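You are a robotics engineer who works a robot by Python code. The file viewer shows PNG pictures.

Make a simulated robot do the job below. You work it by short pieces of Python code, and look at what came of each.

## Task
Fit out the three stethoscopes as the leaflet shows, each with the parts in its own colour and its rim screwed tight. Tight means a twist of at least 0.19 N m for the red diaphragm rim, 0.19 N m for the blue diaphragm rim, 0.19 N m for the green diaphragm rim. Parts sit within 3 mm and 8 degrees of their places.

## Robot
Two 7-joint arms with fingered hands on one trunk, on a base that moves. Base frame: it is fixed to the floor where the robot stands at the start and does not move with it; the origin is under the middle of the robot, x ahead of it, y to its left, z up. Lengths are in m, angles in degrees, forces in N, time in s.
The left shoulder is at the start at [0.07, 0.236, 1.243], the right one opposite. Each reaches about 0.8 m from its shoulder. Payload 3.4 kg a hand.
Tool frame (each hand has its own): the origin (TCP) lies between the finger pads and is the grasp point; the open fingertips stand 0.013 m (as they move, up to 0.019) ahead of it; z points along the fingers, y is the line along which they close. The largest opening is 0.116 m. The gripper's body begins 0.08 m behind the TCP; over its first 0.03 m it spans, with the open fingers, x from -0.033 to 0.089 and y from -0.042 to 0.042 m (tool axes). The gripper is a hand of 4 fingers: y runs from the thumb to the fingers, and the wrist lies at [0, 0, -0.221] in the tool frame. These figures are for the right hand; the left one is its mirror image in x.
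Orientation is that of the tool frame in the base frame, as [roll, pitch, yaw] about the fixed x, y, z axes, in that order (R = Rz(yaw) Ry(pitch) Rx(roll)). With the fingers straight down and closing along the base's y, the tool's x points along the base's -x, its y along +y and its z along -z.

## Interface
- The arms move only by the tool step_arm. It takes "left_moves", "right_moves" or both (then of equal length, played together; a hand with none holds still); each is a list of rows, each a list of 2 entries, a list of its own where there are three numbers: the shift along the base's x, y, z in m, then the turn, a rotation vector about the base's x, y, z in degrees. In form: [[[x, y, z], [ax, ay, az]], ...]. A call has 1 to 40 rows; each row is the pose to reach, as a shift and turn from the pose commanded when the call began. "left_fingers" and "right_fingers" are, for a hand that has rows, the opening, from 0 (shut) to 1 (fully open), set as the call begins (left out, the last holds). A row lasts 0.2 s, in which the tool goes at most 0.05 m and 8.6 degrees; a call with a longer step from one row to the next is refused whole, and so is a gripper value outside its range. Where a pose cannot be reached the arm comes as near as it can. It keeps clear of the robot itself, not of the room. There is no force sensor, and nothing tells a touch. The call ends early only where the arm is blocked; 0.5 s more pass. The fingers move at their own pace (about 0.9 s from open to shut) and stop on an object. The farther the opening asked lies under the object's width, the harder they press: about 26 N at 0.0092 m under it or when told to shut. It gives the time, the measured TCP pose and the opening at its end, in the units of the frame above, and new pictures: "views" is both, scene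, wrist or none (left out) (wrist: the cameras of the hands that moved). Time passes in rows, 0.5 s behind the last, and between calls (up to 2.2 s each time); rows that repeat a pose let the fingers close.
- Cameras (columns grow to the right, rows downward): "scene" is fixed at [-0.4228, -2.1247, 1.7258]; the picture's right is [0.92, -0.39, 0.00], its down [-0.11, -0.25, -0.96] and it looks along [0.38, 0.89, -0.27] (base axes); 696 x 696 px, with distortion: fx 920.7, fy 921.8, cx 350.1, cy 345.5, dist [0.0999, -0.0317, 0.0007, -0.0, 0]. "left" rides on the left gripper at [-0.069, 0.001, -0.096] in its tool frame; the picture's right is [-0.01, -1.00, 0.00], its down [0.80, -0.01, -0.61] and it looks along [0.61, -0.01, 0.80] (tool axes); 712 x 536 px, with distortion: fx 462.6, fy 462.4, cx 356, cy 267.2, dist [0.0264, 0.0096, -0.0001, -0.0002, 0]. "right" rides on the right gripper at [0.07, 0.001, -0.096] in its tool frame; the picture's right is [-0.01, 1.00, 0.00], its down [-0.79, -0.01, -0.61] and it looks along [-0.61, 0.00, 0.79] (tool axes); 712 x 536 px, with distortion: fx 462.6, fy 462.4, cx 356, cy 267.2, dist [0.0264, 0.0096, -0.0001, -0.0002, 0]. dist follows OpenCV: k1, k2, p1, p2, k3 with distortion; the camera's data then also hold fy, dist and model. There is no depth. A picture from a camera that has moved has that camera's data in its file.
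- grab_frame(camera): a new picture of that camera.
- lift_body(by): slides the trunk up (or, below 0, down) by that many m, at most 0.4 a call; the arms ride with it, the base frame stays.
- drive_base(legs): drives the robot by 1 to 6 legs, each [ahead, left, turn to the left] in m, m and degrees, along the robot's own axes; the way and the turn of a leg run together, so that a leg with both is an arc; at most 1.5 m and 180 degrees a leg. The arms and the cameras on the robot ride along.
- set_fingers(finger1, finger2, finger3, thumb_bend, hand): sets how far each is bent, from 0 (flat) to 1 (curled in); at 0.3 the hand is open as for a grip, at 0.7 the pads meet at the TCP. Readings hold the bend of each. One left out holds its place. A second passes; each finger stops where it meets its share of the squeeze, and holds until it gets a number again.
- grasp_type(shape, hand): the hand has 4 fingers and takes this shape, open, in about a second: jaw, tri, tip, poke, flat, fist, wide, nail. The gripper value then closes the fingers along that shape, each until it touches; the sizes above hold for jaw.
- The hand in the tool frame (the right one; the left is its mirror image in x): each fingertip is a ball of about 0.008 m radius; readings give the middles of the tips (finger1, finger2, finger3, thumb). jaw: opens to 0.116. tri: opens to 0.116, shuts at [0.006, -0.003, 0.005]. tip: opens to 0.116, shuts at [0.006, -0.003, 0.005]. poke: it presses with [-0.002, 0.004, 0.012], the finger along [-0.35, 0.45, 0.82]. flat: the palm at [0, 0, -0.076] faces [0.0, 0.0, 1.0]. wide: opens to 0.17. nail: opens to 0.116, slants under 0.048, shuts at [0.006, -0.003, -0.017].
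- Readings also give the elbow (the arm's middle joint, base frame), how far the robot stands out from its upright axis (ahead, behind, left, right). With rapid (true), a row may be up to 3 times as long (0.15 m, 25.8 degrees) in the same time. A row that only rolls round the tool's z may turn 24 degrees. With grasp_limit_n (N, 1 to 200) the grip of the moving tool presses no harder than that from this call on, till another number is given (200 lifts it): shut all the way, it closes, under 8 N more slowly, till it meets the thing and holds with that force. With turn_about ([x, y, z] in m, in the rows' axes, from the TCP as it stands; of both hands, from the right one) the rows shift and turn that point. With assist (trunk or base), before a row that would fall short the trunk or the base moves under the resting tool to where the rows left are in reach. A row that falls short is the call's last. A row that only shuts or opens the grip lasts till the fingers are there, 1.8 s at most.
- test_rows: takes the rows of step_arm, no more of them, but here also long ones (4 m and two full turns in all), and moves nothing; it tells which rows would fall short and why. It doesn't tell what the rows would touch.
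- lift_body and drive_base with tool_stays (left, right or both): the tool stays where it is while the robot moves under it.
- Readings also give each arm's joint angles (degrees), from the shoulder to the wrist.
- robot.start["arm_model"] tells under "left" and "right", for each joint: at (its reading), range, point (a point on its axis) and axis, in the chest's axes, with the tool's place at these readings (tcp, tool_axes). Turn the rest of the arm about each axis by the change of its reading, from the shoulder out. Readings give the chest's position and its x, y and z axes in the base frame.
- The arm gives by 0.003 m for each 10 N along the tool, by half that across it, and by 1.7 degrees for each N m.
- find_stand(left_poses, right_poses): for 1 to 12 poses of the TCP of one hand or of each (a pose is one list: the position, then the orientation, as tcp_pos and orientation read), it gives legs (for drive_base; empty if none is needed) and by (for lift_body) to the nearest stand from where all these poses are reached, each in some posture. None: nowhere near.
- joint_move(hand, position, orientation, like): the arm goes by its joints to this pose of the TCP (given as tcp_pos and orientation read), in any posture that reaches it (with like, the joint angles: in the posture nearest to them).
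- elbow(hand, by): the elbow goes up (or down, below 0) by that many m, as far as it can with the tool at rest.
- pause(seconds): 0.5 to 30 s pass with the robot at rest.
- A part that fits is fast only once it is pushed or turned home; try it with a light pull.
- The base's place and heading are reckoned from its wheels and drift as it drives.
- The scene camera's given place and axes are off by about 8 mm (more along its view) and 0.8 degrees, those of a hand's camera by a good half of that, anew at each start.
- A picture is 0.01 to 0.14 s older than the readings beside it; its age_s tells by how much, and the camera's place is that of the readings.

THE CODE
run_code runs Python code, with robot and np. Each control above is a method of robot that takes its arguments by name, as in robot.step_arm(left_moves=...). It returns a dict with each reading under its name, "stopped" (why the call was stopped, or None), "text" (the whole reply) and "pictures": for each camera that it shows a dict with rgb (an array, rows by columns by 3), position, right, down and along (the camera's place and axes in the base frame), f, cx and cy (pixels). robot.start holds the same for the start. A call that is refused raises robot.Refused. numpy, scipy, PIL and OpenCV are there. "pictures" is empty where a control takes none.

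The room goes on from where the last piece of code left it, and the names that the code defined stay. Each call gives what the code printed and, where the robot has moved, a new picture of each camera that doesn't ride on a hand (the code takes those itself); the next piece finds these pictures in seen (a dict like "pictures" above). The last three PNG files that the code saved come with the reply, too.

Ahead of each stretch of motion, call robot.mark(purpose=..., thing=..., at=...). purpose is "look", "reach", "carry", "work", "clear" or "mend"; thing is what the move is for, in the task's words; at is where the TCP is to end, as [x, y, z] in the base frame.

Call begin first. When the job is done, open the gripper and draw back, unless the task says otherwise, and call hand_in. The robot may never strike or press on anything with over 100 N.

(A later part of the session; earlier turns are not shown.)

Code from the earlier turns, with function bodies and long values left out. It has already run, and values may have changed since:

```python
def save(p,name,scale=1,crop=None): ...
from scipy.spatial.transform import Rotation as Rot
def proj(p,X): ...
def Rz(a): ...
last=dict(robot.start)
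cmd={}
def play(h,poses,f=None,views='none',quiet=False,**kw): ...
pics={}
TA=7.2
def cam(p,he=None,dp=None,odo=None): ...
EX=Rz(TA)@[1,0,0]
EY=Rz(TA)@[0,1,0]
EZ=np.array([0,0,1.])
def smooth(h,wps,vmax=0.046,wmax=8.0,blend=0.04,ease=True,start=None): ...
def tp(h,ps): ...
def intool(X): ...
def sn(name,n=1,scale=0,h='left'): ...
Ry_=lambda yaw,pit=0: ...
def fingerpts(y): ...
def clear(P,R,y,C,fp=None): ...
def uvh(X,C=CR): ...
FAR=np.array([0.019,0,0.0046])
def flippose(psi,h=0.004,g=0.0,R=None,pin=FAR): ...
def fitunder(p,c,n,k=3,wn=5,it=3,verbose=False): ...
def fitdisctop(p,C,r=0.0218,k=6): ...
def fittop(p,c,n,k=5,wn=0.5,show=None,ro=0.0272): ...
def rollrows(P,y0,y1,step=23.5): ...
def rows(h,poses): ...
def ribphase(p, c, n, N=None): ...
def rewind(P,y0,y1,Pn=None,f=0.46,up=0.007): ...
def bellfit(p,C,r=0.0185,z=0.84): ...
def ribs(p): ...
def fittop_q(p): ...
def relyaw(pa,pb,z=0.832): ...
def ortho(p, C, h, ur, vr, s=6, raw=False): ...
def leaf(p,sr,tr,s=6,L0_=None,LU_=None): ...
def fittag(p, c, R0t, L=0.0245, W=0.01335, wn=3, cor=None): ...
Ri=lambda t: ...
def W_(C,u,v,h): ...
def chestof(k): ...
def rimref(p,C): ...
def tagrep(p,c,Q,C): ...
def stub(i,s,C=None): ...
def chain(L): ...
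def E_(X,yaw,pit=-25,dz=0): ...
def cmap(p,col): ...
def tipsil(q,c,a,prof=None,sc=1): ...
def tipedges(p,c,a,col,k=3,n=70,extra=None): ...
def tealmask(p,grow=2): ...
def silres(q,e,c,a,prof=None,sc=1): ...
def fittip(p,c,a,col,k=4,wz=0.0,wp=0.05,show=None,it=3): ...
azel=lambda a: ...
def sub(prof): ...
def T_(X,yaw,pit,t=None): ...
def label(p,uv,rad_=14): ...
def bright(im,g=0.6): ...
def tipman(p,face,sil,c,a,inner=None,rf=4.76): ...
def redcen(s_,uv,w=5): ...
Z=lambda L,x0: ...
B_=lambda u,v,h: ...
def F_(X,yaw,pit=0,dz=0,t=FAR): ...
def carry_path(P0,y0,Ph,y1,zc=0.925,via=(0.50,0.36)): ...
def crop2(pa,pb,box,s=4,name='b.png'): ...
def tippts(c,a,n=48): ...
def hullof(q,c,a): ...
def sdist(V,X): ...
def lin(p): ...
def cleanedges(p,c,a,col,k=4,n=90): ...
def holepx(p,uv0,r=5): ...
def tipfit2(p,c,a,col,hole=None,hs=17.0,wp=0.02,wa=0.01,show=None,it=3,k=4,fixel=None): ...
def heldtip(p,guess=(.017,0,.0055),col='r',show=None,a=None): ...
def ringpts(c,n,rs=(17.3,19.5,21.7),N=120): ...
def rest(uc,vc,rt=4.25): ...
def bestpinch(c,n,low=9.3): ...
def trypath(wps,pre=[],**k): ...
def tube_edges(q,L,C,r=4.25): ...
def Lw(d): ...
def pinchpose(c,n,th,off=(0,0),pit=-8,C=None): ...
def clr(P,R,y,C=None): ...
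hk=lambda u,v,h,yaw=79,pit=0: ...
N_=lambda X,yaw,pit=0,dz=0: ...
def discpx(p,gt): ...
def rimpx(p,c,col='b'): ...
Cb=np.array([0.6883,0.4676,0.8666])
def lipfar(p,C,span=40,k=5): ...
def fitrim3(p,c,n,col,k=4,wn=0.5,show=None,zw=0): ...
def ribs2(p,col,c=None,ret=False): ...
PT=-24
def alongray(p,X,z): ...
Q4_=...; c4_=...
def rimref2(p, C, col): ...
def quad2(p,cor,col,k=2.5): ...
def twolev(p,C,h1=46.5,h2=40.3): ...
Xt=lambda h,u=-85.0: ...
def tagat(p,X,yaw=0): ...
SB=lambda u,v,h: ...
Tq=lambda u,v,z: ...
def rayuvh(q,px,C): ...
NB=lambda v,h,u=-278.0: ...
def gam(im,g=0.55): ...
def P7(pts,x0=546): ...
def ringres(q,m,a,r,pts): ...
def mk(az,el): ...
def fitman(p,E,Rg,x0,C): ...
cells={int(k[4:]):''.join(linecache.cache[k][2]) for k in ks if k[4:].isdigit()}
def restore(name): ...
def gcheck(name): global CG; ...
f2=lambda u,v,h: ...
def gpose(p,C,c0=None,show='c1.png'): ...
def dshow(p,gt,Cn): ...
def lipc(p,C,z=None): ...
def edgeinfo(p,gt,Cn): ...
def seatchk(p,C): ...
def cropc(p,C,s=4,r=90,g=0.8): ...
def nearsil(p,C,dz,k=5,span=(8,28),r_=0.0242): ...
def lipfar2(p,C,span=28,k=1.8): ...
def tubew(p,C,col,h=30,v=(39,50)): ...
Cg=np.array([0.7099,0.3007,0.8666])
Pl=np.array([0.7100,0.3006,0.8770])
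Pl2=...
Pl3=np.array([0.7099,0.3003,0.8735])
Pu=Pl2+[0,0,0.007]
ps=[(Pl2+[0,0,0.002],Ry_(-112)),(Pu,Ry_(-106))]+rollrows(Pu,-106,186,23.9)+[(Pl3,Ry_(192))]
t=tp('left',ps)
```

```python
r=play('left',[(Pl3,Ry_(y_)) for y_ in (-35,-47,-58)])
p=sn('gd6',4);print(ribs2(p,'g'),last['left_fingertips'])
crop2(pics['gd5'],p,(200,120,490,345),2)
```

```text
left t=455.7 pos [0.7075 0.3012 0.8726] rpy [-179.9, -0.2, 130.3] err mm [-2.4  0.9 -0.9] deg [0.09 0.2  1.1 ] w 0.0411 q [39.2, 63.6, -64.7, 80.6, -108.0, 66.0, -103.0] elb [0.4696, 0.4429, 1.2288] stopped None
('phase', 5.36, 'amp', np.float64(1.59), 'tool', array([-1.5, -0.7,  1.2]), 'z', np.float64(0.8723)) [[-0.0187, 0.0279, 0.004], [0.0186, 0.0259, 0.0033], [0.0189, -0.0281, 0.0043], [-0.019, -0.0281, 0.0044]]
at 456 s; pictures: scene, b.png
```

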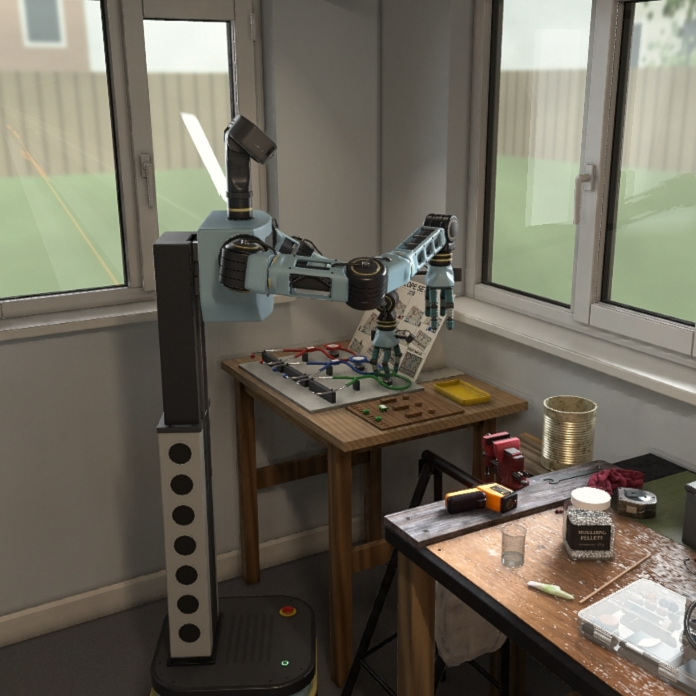

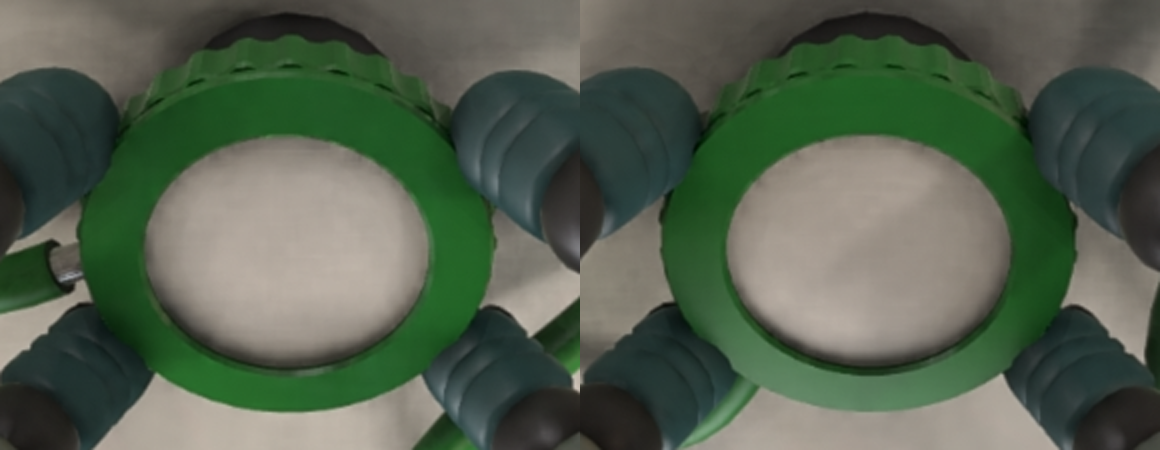

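```python
r=play('left',[(Pl3,Ry_(-62))])
p=sn('gd7',4);print(ribs2(p,'g'),last['left_fingertips'])
crop2(pics['gd6'],p,(240,120,450,200),3)
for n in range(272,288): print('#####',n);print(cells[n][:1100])
```

```text
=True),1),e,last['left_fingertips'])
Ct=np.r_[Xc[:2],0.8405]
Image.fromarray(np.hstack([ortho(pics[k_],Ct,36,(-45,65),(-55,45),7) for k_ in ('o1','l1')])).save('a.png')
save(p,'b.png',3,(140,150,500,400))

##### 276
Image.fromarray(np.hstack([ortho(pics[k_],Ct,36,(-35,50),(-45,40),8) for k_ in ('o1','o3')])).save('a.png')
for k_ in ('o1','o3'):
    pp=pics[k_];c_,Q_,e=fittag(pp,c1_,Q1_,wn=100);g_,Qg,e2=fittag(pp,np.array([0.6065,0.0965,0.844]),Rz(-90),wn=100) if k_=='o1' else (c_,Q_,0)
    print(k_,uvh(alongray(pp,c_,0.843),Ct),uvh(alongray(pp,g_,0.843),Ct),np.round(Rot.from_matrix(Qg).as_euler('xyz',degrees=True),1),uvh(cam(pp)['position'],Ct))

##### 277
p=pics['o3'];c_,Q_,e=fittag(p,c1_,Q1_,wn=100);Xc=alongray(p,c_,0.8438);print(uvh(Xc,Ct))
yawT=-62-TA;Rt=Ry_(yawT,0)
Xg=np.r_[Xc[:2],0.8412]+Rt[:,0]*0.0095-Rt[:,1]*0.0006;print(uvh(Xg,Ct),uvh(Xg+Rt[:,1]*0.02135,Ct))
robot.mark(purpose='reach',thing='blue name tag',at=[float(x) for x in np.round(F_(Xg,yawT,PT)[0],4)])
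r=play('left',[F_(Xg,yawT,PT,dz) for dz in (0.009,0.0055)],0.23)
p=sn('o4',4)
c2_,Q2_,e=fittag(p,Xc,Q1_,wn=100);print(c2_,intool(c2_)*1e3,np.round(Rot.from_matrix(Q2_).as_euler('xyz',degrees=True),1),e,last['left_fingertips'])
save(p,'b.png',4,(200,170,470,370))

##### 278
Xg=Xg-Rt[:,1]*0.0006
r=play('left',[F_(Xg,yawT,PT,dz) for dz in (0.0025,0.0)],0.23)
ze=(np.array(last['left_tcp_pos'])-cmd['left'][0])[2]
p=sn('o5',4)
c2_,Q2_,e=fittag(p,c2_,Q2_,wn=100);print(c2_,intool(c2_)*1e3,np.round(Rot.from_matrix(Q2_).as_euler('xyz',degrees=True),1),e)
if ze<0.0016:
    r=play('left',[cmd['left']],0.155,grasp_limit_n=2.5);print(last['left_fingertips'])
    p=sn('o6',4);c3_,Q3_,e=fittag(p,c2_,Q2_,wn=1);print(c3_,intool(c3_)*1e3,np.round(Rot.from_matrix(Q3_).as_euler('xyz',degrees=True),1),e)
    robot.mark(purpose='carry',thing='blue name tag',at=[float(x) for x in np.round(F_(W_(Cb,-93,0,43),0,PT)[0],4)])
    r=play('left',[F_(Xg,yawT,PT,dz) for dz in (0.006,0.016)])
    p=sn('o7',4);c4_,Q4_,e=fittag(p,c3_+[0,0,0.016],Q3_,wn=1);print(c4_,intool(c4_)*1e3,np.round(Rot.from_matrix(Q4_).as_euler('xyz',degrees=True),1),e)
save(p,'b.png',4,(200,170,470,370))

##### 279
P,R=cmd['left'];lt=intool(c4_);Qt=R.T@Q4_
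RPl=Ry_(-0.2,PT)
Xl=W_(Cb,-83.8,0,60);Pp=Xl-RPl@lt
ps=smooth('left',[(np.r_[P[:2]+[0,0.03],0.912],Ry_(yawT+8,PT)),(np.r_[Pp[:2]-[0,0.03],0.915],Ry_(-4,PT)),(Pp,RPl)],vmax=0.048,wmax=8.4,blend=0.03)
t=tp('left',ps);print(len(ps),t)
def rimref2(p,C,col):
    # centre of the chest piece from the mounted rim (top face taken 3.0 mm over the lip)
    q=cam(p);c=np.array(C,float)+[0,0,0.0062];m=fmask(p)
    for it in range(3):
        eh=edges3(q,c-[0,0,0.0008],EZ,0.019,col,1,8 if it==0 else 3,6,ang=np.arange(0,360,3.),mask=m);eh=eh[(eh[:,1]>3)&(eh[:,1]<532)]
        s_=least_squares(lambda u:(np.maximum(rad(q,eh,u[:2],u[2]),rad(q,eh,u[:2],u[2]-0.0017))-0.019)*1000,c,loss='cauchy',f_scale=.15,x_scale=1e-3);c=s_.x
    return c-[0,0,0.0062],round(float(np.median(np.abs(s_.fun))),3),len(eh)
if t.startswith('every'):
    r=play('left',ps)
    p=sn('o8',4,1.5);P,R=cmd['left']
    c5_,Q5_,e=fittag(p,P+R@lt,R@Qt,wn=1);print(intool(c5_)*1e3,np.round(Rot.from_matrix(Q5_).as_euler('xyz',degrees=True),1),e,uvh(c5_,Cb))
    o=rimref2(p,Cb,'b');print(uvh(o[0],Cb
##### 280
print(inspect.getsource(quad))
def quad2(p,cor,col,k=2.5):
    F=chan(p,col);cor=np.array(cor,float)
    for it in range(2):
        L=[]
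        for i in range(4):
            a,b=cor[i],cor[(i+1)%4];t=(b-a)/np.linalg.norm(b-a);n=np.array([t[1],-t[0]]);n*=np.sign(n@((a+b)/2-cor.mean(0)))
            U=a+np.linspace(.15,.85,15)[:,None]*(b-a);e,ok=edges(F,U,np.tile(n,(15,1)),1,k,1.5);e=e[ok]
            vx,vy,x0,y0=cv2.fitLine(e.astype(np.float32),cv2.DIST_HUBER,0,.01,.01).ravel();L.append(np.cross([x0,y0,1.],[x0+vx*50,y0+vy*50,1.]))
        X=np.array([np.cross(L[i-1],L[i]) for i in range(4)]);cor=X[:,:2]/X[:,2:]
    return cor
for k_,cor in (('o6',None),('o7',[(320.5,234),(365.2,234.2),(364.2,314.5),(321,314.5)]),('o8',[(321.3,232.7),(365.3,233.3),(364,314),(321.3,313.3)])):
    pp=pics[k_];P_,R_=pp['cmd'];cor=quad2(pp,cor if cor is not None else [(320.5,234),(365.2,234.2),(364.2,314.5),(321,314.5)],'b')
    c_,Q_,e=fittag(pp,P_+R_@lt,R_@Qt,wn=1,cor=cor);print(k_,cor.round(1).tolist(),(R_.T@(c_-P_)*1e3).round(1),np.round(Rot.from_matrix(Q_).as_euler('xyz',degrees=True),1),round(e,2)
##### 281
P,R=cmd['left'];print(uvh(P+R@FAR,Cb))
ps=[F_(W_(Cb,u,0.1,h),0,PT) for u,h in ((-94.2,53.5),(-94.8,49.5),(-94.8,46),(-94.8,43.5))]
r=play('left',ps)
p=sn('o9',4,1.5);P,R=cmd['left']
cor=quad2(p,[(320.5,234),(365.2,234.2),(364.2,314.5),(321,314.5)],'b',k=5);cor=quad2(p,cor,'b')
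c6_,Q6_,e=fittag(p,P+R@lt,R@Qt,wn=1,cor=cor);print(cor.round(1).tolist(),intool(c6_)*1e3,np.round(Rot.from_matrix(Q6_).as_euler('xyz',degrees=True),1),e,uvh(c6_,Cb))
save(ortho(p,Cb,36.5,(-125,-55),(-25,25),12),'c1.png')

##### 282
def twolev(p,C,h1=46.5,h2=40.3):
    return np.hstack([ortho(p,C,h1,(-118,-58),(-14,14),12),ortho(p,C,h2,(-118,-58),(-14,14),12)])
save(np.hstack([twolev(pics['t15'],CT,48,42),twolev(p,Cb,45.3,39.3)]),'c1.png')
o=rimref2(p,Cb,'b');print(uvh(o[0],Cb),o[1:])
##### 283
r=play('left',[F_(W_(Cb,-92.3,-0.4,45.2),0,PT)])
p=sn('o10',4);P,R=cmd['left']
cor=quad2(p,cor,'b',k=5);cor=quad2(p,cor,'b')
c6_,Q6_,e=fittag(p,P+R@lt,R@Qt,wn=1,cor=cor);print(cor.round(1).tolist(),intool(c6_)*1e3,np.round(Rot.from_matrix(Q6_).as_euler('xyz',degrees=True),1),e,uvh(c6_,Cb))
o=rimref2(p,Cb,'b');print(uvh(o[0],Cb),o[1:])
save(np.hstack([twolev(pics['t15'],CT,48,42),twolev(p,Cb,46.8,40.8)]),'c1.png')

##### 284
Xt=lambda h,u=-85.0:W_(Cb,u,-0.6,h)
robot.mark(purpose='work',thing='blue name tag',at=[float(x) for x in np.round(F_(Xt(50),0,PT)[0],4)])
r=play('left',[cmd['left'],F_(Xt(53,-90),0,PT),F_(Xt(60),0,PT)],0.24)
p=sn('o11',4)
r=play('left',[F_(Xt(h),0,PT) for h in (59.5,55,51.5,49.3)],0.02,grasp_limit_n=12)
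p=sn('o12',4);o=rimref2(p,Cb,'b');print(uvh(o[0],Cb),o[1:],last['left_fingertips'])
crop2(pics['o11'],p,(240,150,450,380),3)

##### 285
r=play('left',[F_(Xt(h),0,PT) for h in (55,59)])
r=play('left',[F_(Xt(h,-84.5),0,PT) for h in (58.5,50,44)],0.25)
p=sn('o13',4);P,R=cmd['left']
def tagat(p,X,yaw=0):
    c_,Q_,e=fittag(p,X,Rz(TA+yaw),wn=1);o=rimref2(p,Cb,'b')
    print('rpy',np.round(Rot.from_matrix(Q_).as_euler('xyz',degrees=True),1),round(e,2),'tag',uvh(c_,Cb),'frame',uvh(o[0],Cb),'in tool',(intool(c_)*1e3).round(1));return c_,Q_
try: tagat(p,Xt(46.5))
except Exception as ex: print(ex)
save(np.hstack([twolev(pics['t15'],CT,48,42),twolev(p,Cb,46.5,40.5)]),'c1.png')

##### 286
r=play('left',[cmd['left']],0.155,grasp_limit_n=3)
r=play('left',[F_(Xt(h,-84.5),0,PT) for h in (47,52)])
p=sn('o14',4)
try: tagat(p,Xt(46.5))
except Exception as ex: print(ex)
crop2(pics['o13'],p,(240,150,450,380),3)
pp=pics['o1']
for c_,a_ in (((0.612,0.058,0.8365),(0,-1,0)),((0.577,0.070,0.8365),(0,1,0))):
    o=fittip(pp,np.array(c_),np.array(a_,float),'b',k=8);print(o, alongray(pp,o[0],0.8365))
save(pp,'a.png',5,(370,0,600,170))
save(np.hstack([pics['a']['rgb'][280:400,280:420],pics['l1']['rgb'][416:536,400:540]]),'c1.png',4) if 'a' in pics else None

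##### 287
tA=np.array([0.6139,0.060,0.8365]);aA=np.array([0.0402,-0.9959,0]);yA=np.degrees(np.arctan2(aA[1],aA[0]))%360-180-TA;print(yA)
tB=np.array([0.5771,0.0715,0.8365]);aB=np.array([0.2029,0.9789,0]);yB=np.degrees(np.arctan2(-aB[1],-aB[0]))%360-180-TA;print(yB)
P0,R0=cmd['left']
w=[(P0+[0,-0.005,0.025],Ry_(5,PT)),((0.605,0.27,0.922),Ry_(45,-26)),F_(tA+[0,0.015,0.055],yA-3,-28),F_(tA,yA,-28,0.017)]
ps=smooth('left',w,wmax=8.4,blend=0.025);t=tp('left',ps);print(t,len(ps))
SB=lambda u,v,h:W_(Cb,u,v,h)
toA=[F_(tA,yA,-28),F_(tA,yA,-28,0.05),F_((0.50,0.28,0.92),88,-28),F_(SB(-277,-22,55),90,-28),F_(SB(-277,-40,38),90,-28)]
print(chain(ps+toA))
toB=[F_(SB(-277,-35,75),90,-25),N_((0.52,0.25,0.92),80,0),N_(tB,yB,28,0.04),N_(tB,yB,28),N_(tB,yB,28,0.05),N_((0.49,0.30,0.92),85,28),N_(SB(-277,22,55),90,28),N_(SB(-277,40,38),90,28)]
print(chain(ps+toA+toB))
at 457 s; pictures: scene, b.png
```

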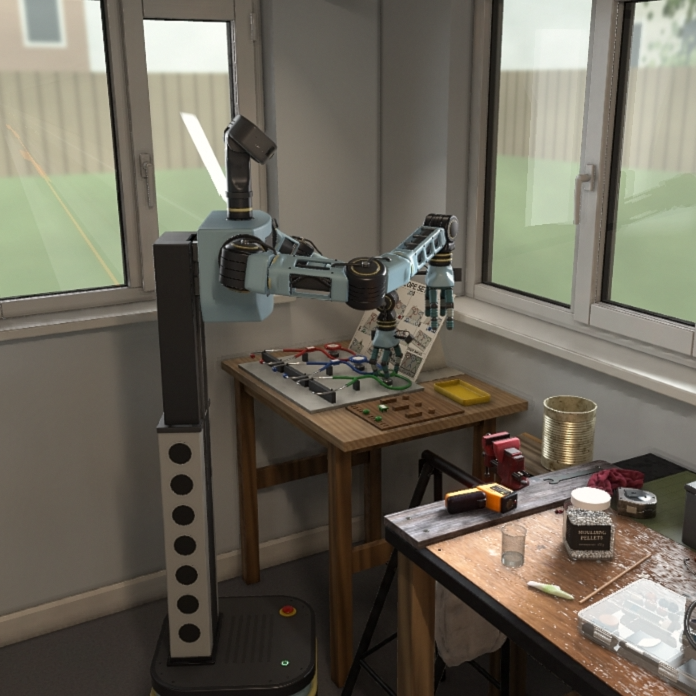

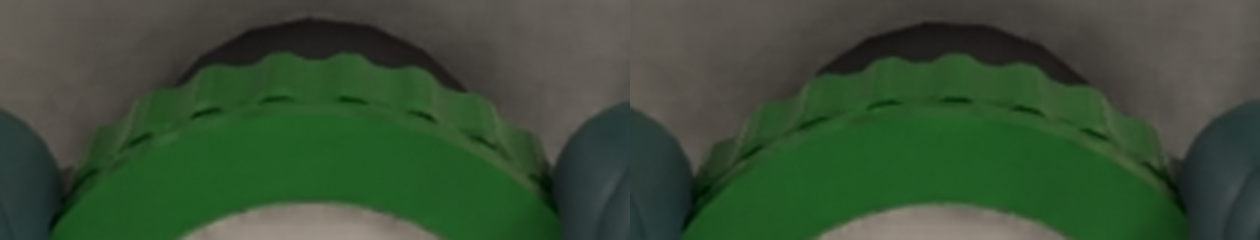

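```python
for k_ in ('gd5','gd6','gd7'): print(k_,ribs2(pics[k_],'g'),np.degrees(Rot.from_matrix(pics[k_]['tcp'][1]@pics[k_]['cmd'][1].T).as_rotvec()).round(2))
print(PT)
Ct=np.array([0.606,0.097,0.8438])
for k_ in ('ga1','ga2','ga5','b2j','b2m','o1','p1'):
    try:
        pp=pics[k_];c_,Q_,e=fittag(pp,Ct,Rz(90),wn=100);print(k_,c_,uvh(alongray(pp,c_,0.8438),Ct),np.round(Rot.from_matrix(Q_).as_euler('xyz',degrees=True),1),round(e,2))
    except Exception as ex: print(k_,'fail',str(ex)[:50])
Cb_=np.r_[Ct[:2],0.8402]
save(np.hstack([ortho(pics[k_],Cb_,36,(-35,55),(-35,35),7) for k_ in ('ga5','b2j','p1')]),'a.png')
```

```text
gd5 ('phase', -1.61, 'amp', np.float64(1.66), 'tool', array([-1.3, -0.4,  1.3]), 'z', np.float64(0.8722)) [-0.08  0.12  0.1 ]
gd6 ('phase', 5.36, 'amp', np.float64(1.59), 'tool', array([-1.5, -0.7,  1.2]), 'z', np.float64(0.8723)) [0.09 0.2  1.1 ]
gd7 ('phase', -2.68, 'amp', np.float64(1.54), 'tool', array([-1.2, -0.7,  1.3]), 'z', np.float64(0.8722)) [-0.2  0.1  0.9]
-24
ga1 [0.6082 0.0983 0.8437] [ 2.5  1.  36. ] [-0. -0. 91.] 0.12
ga2 [0.6086 0.0978 0.8444] [ 1.9  0.5 36. ] [-0.  0. 91.] 0.13
ga5 [0.6079 0.0977 0.8439] [ 1.8  0.5 36. ] [ 0.  -0.  90.9] 0.18
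b2j [0.6042 0.0986 0.8411] [-1.4  4.7 36. ] [ 0.1  0.1 90.8] 0.26
b2m [0.6045 0.0987 0.8433] [-1.3  2.3 36. ] [ 0.1  0.1 90.8] 0.3
o1 fail Residuals are not finite in the initial point.
p1 [0.6054 0.0973 0.8416] [-0.5  0.2 36. ] [-0.  -0.1 94.4] 2.14
at 457 s; pictures: a.png
```

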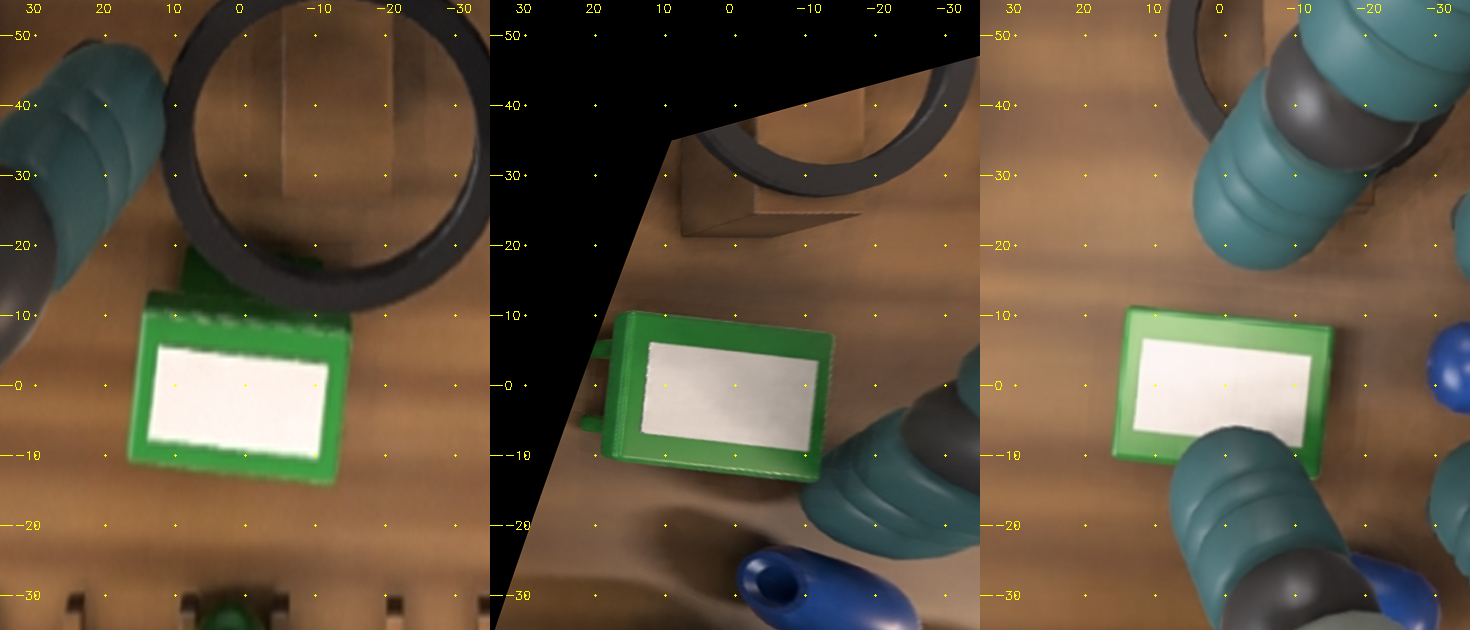

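```python
yawT=91-TA-180;Rt=Ry_(yawT,0);print(uvh(Ct+Rt[:,0]*0.01,Ct),uvh(Ct+Rt[:,1]*0.01,Ct))
Xc=Ct+EY*0.0005
Xg=np.r_[Xc[:2],0.8418]+Rt[:,0]*0.003-Rt[:,1]*0.0006;print(uvh(Xg,Ct))
P0,R0c=cmd['left']
w=[(P0+[0,0,0.032],Ry_(-64)),F_((0.645,0.19,0.90),-80,-12),F_(Xg+[0.003,0.01,0.04],yawT,-23),F_(Xg,yawT,PT,0.014)]
ps=[(P0,Ry_(-61))]+smooth('left',w,wmax=8.4,blend=0.025,start=(P0,Ry_(-61)));t=tp('left',ps);print(t,len(ps))
print(chain(ps+[F_(Xg,yawT,PT),F_(Xg,yawT,PT,0.06),F_(W_(Cg,-86,-20,75),-10,PT),F_(W_(Cg,-86,0,44),0,PT)]))
def barclr(P,R,y,C):
    Fp=fingerpts(y)@R.T+P;o=[]
    for Ff in Fp:
        L=np.c_[(Ff-C)@EX,(Ff-C)@EY,Ff[:,2]]*1e3
        d=np.c_[np.maximum(np.maximum(25.5-L[:,0],L[:,0]-82),0),np.maximum(np.maximum(-21.5-L[:,1],L[:,1]+6),0),np.maximum(L[:,2]-840.2,0)]
        o.append(np.linalg.norm(d,axis=1).min()-8)
    return np.round(o,1)
for y_ in (0.0205,0.0185): print(barclr(*F_(Xg,yawT,PT),y_,Xc))
```

```text
[ 1.1  9.9 36. ] [ 9.9 -1.1 36. ]
[-0.3  3.5 34. ]
every row is in reach 9
every row is in reach
[45.2 14.7 39.5  0.7]
[43.4 15.4 37.5  2.2]
at 457 s; pictures: scene
```

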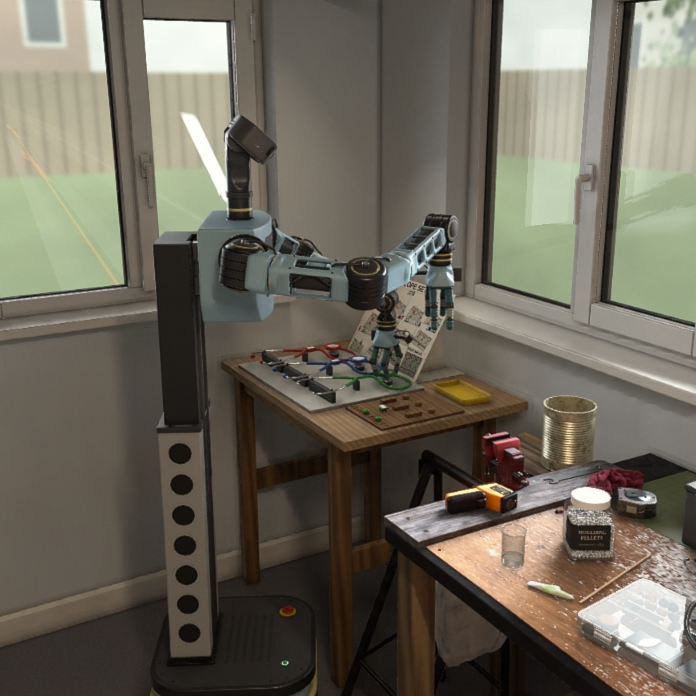

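```python
robot.mark(purpose='reach',thing='green name tag',at=F_(Xg,yawT,PT)[0].round(4).tolist())
r=play('left',ps,0.44,grasp_limit_n=2.5)
p=sn('ge1',4,1.3)
c1_,Q1_,e=fittag(p,Xc,Rz(91),wn=100);print(c1_,uvh(c1_,Ct),intool(c1_)*1e3,np.round(Rot.from_matrix(Q1_).as_euler('xyz',degrees=True),1),e)
save(ortho(p,np.r_[Ct[:2],0.8402],36,(-35,55),(-35,35),9),'a.png')
```

```text
left t=459.1 pos [0.6017 0.086  0.8686] rpy [180.0, 23.9, 91.0] err mm [-3.9  1.   0.9] deg [0.1 0.  0. ] w 0.0509 q [32.6, 56.4, -67.8, 101.5, -113.5, 48.1, -119.3] elb [0.4621, 0.4206, 1.1902] stopped None
[0.6062 0.0954 0.843 ] [ 0.  -1.6 35.2] [19.5788  0.8382 18.3426] [-0.   0.  91.1] 0.08675613495753862
at 459 s; pictures: scene, ge1.png, a.png
```

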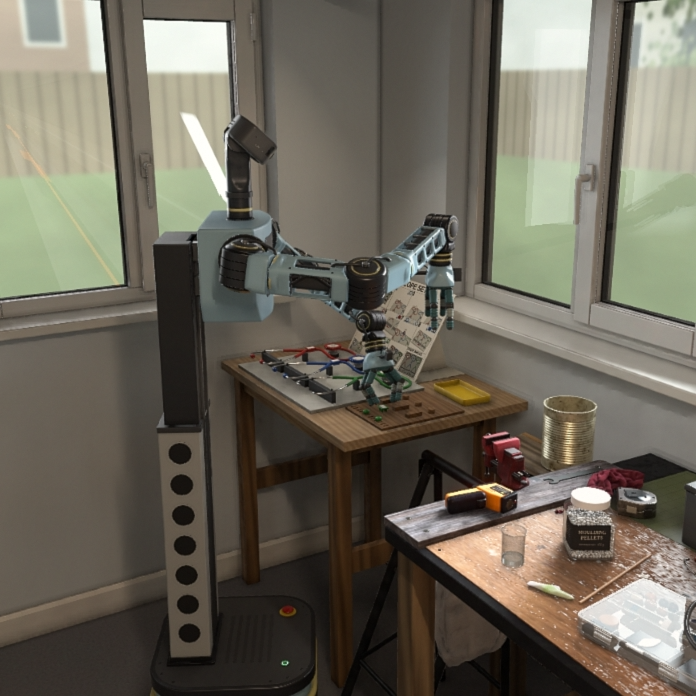

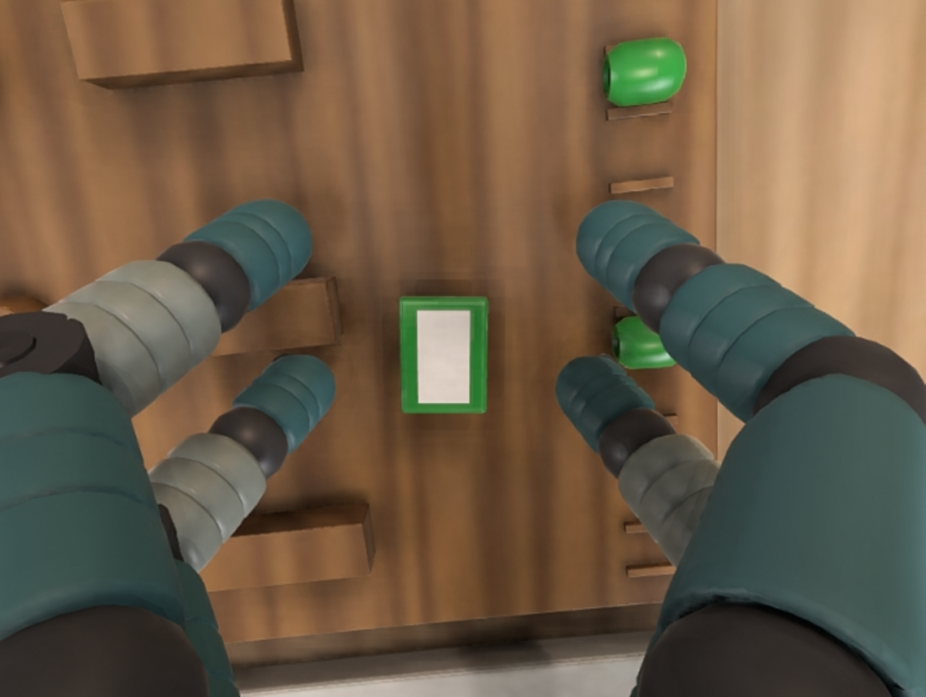

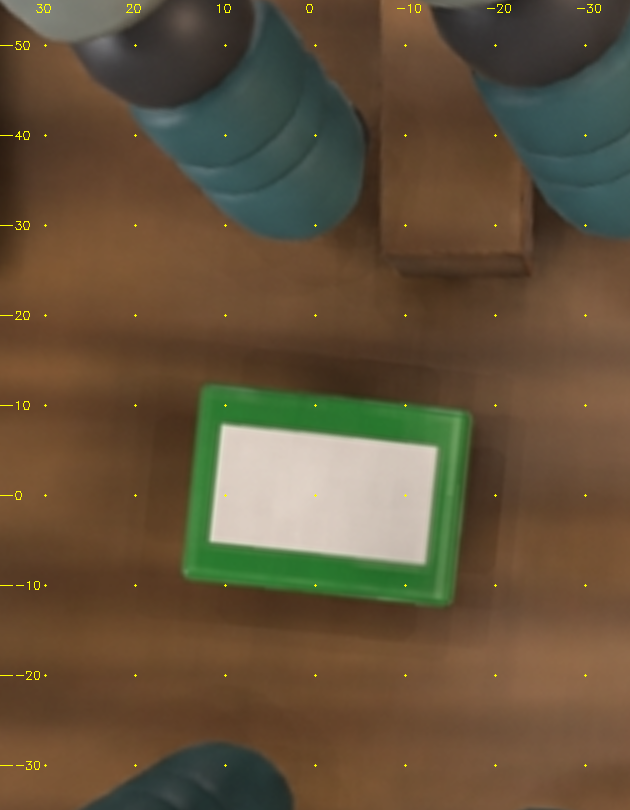

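```python
Xc=alongray(p,c1_,0.8435)
Xg=np.r_[Xc[:2],0.8413]+Rt[:,0]*0.002-Rt[:,1]*0.0004
r=play('left',[F_(Xg,yawT,PT,dz) for dz in (0.0135,0.0095,0.0058)],0.22)
p=sn('ge2',4)
c2_,Q2_,e=fittag(p,Xc,Q1_,wn=100);print(c2_,intool(c2_)*1e3,np.round(Rot.from_matrix(Q2_).as_euler('xyz',degrees=True),1),e,last['left_fingertips'])
print(uvh(cmd['left'][0]+cmd['left'][1]@FAR,c2_))
save(p,'b.png',4,(200,170,470,370))
```

```text
left t=460.3 pos [0.6026 0.081  0.8599] rpy [-179.9, 23.9, 91.1] err mm [-3.4 -0.8  0.9] deg [0.1  0.09 0.06] w 0.0262 q [32.6, 54.7, -68.1, 99.2, -113.6, 47.7, -120.1] elb [0.4657, 0.4174, 1.1879] stopped None
[0.6045 0.0963 0.8434] [19.5699 -1.2423  8.4007] [-0.  -0.  91.3] 0.22906541614685855 [[-0.0186, 0.0209, 0.0035], [0.0198, 0.0187, 0.0036], [0.0185, -0.0187, 0.0037], [-0.0192, -0.0197, 0.004]]
[ 1.3  0.9 39.7]
at 460 s; pictures: scene, b.png
```

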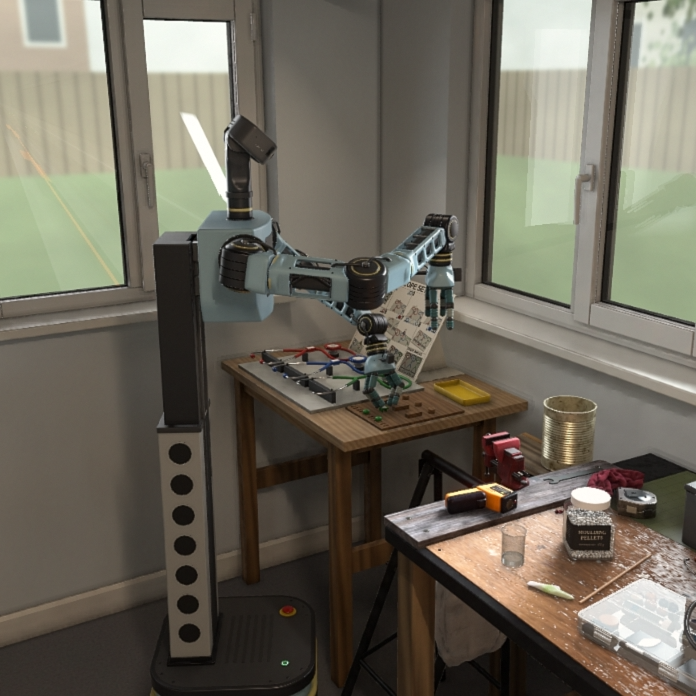

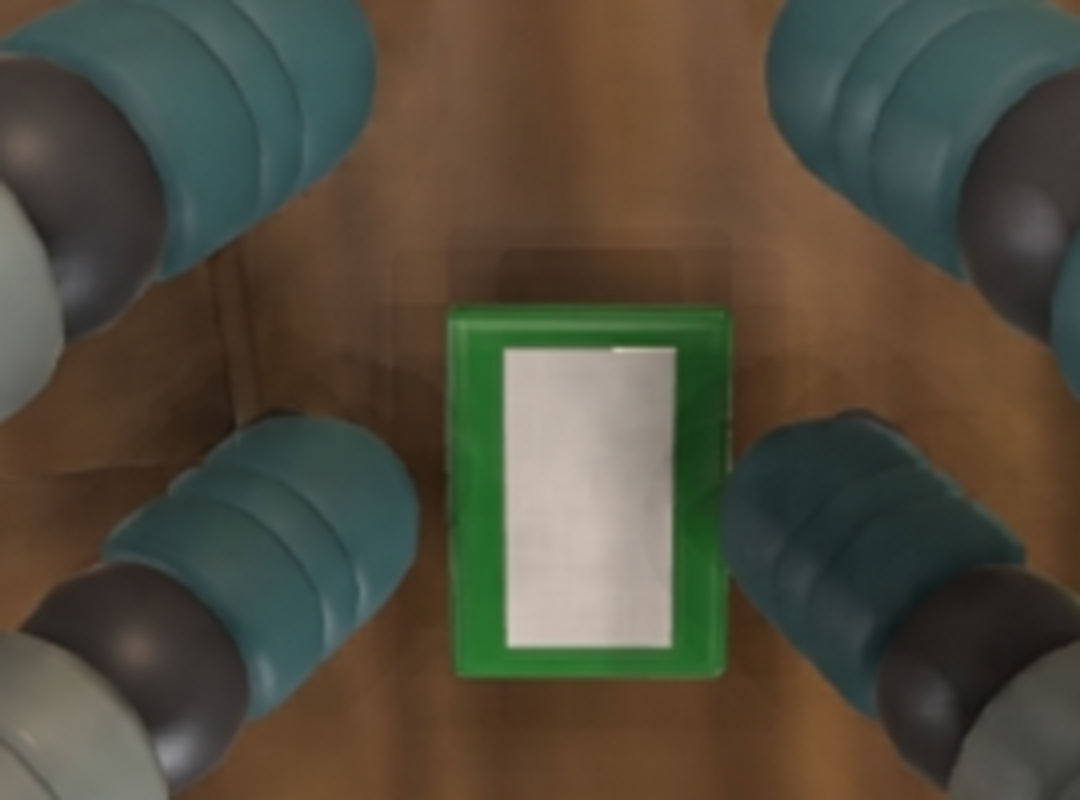

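```python
Xg=Xg-Rt[:,1]*0.0013+Rt[:,0]*0.0008
r=play('left',[F_(Xg,yawT,PT,0.0058)]*2,0.25)
p=sn('ge3',4)
c2_,Q2_,e=fittag(p,c2_,Q1_,wn=100);print(c2_,intool(c2_)*1e3,np.round(Rot.from_matrix(Q2_).as_euler('xyz',degrees=True),1),e,last['left_fingertips'])
print(uvh(cmd['left'][0]+cmd['left'][1]@FAR,c2_))
save(p,'b.png',4,(200,170,470,370))
save(ortho(p,np.r_[c2_[:2],0.8402],36,(-35,45),(-35,25),10),'a.png')
```

```text
left t=460.9 pos [0.6019 0.0834 0.8602] rpy [-179.9, 23.9, 91.1] err mm [-2.8  0.8  1.2] deg [0.1  0.09 0.06] w 0.0264 q [32.3, 55.1, -68.1, 99.7, -113.7, 47.5, -119.9] elb [0.4646, 0.4185, 1.1866] stopped None
[0.6049 0.096  0.8423] [19.0108  0.3967  9.8255] [-0.  0. 91.] 0.11978917729295863 [[-0.0192, 0.0221, 0.0045], [0.0192, 0.0219, 0.0049], [0.0188, -0.0223, 0.005], [-0.0197, -0.0225, 0.0049]]
[-0.2  2.1 40.8]
at 461 s; pictures: scene, b.png, a.png
```

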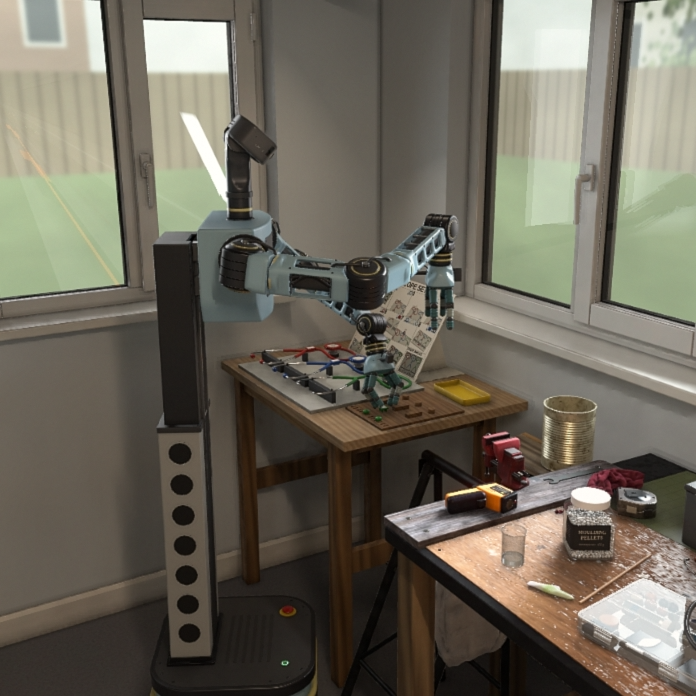

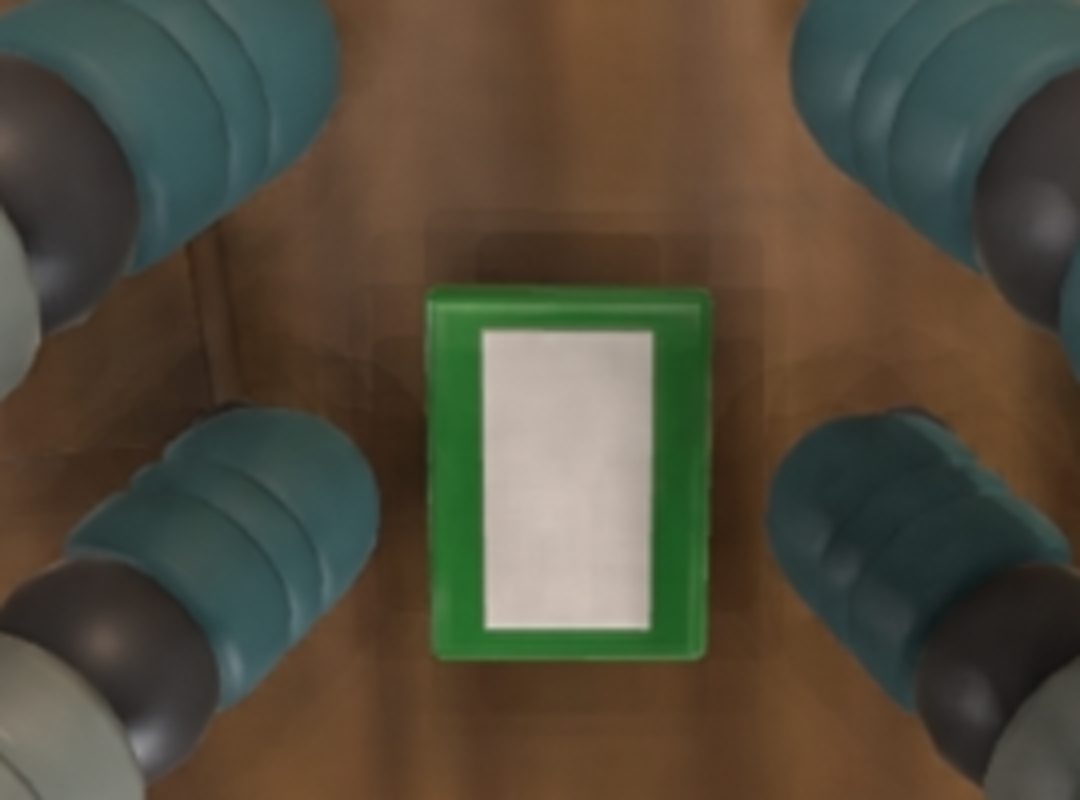

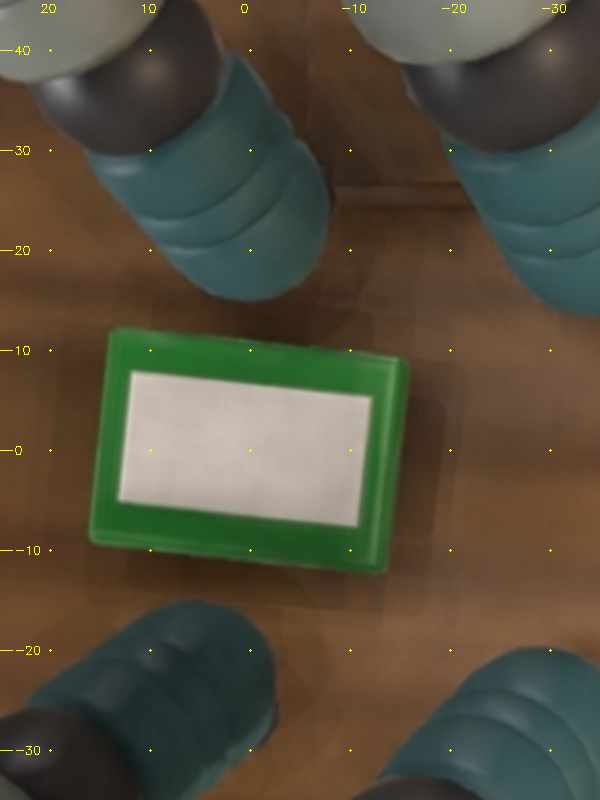

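```python
Xg=Xg-Rt[:,1]*0.0014+Rt[:,0]*0.0005;Xg[2]=0.8406
r=play('left',[F_(Xg,yawT,PT,dz) for dz in (0.0055,0.0025,0.0)])
ze=(np.array(last['left_tcp_pos'])-cmd['left'][0])[2]
p=sn('ge4',4)
c2_,Q2_,e=fittag(p,c2_,Q2_,wn=100);print(c2_,intool(c2_)*1e3,np.round(Rot.from_matrix(Q2_).as_euler('xyz',degrees=True),1),e,last['left_fingertips'])
print(uvh(cmd['left'][0]+cmd['left'][1]@FAR,c2_))
save(p,'b.png',4,(200,170,470,370))
pp=pics['o5'];cc,QQ,e=fittag(pp,pp['cmd'][0]+pp['cmd'][1]@np.array([0.009,0,0.006]),Rz(-62),wn=100);print('blue o5',uvh(pp['cmd'][0]+pp['cmd'][1]@FAR,cc),e)
```

```text
left t=462.0 pos [0.6002 0.0826 0.8529] rpy [-179.9, 24.2, 90.9] err mm [-3.1 -0.5  0.4] deg [-0.2   0.09 -0.14] w 0.0265 q [31.9, 54.5, -68.5, 98.8, -114.0, 46.8, -120.2] elb [0.4594, 0.4131, 1.1849] stopped None
[0.605  0.0964 0.8425] [16.2169  1.9296  3.7746] [-0.  -0.  91.2] 0.08454677543393548 [[-0.0192, 0.0221, 0.0045], [0.0192, 0.0219, 0.0049], [0.019, -0.0232, 0.0048], [-0.0197, -0.0225, 0.0049]]
[-1.7  2.4 34.1]
blue o5 [-3.1  8.3 33. ] 0.0744050487303519
at 462 s; pictures: scene, b.png
```

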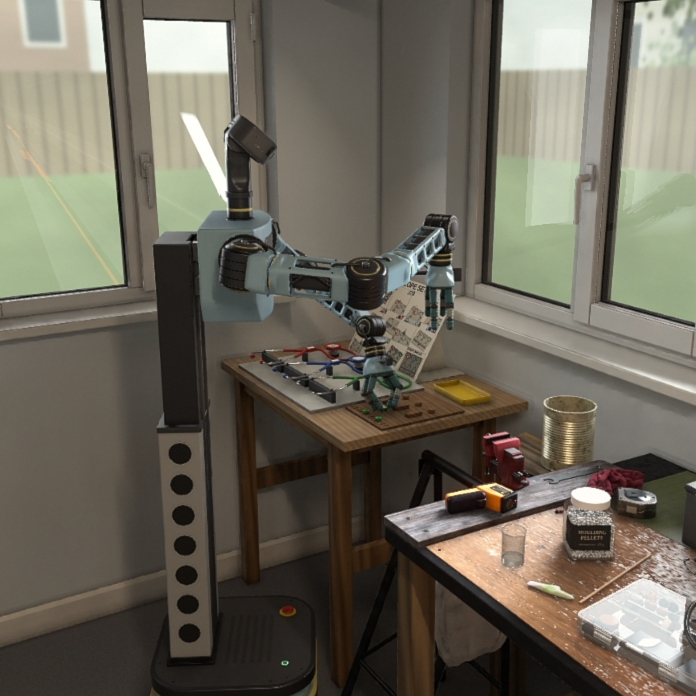

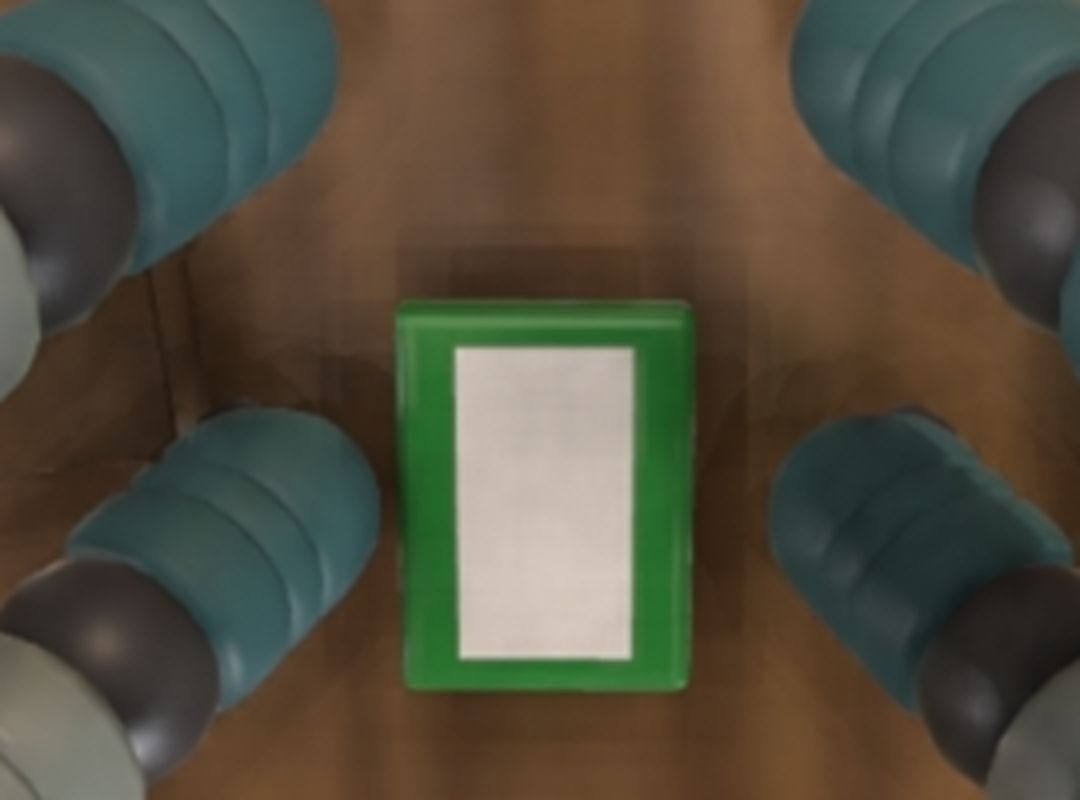

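```python
Xg=Xg+Rt[:,1]*0.0012;Xg[2]=0.8400
r=play('left',[F_(Xg,yawT,PT)]*3,0.155,grasp_limit_n=2.5);print(last['left_fingertips'])
p=sn('ge5',4);c3_,Q3_,e=fittag(p,c2_,Q2_,wn=1);print(c3_,intool(c3_)*1e3,np.round(Rot.from_matrix(Q3_).as_euler('xyz',degrees=True),1),e)
robot.mark(purpose='carry',thing='green name tag',at=F_(W_(Cg,-86,0,44),0,PT)[0].round(4).tolist())
r=play('left',[F_(Xg,yawT,PT,dz) for dz in (0.006,0.016)])
p=sn('ge6',4);c4_,Q4_,e=fittag(p,c3_+[0,0,0.016],Q3_,wn=1);print(c4_,intool(c4_)*1e3,np.round(Rot.from_matrix(Q4_).as_euler('xyz',degrees=True),1),e,last['left_fingertips'])
crop2(pics['ge5'],p,(240,190,450,370),3)
```

```text
left t=463.2 pos [0.6015 0.0825 0.853 ] rpy [-180.0, 24.0, 90.9] err mm [-3.  -0.6  1.1] deg [-0.   0.  -0.1] w 0.0189 q [31.9, 54.4, -68.4, 98.4, -113.9, 46.7, -120.5] elb [0.4632, 0.418, 1.1824] stopped None
[[-0.0196, 0.0175, 0.0056], [0.0188, 0.0179, 0.0052], [0.0188, -0.0175, 0.0045], [-0.0186, -0.0174, 0.0038]]
[0.6042 0.0963 0.8426] [15.8168 -0.0627  3.1221] [-2.  -0.6 91.6] 0.057981984482069884
left t=464.2 pos [0.602  0.0826 0.868 ] rpy [179.9, 24.0, 90.9] err mm [-2.5 -0.5  0.1] deg [ 0.   -0.09 -0.06] w 0.018 q [32.7, 56.0, -67.8, 101.4, -113.7, 48.4, -119.1] elb [0.4618, 0.4219, 1.1931] stopped None
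Traceback (most recent call last):
  File "code381", line 6, in <module>
    p=sn('ge6',4);c4_,Q4_,e=fittag(p,c3_+[0,0,0.016],Q3_,wn=1);print(c4_,intool(c4_)*1e3,np.round(Rot.from_matrix(Q4_).as_euler('xyz',degrees=True),1),e,last['left_fingertips'])
                            ~~~~~~^^^^^^^^^^^^^^^^^^^^^^^^^^^^
  File "code148", line 10, in fittag
    s=least_squares(f,np.zeros(6),x_scale=[1e-3]*3+[.01]*3);Q=Rot.from_rotvec(s.x[3:]).as_matrix()@R0t
ValueError: Residuals are not finite in the initial point.
at 464 s; pictures: scene
```

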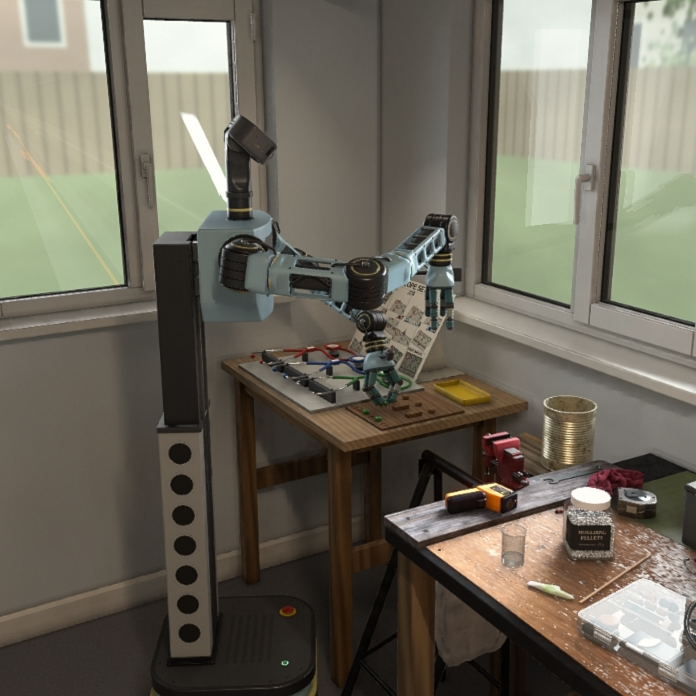

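```python
p=pics['ge6'];P,R=cmd['left']
M_=np.array([[-1,-1,0],[-1,1,0],[1,1,0],[1,-1,0]])*[0.0245/2,0.01335/2,0]
def tagfit2(p,c,Q,k=4,wn=1):
    cor=proj(cam(p),c+M_@Q.T);cor=quad2(p,cor,'g',k=k);cor=quad2(p,cor,'g');return fittag(p,c,Q,wn=wn,cor=cor)
crop2(pics['ge5'],p,(240,190,450,370),3)
c4_,Q4_,e=tagfit2(p,c3_+[0,0,0.016],Q3_);print(c4_,intool(c4_)*1e3,np.round(Rot.from_matrix(Q4_).as_euler('xyz',degrees=True),1),e,last['left_fingertips'])
c3b,Q3b,e=tagfit2(pics['ge5'],c3_,Q3_);print(pics['ge5']['cmd'][1].T@(c3b-pics['ge5']['cmd'][0])*1e3,np.round(Rot.from_matrix(Q3b).as_euler('xyz',degrees=True),1),e)
```

```text
[0.6041 0.0946 0.8632] [12.4233 -0.2412 -0.3083] [ 0.7  1.7 91.8] 0.23305408433702038 [[-0.0196, 0.0175, 0.0056], [0.0191, 0.0167, 0.0046], [0.0188, -0.0175, 0.0045], [-0.0186, -0.0174, 0.0038]]
[12.6323 -0.1444 -0.6481] [-0.6  2.3 91.6] 0.0801850620003975
at 464 s; pictures: b.png
```

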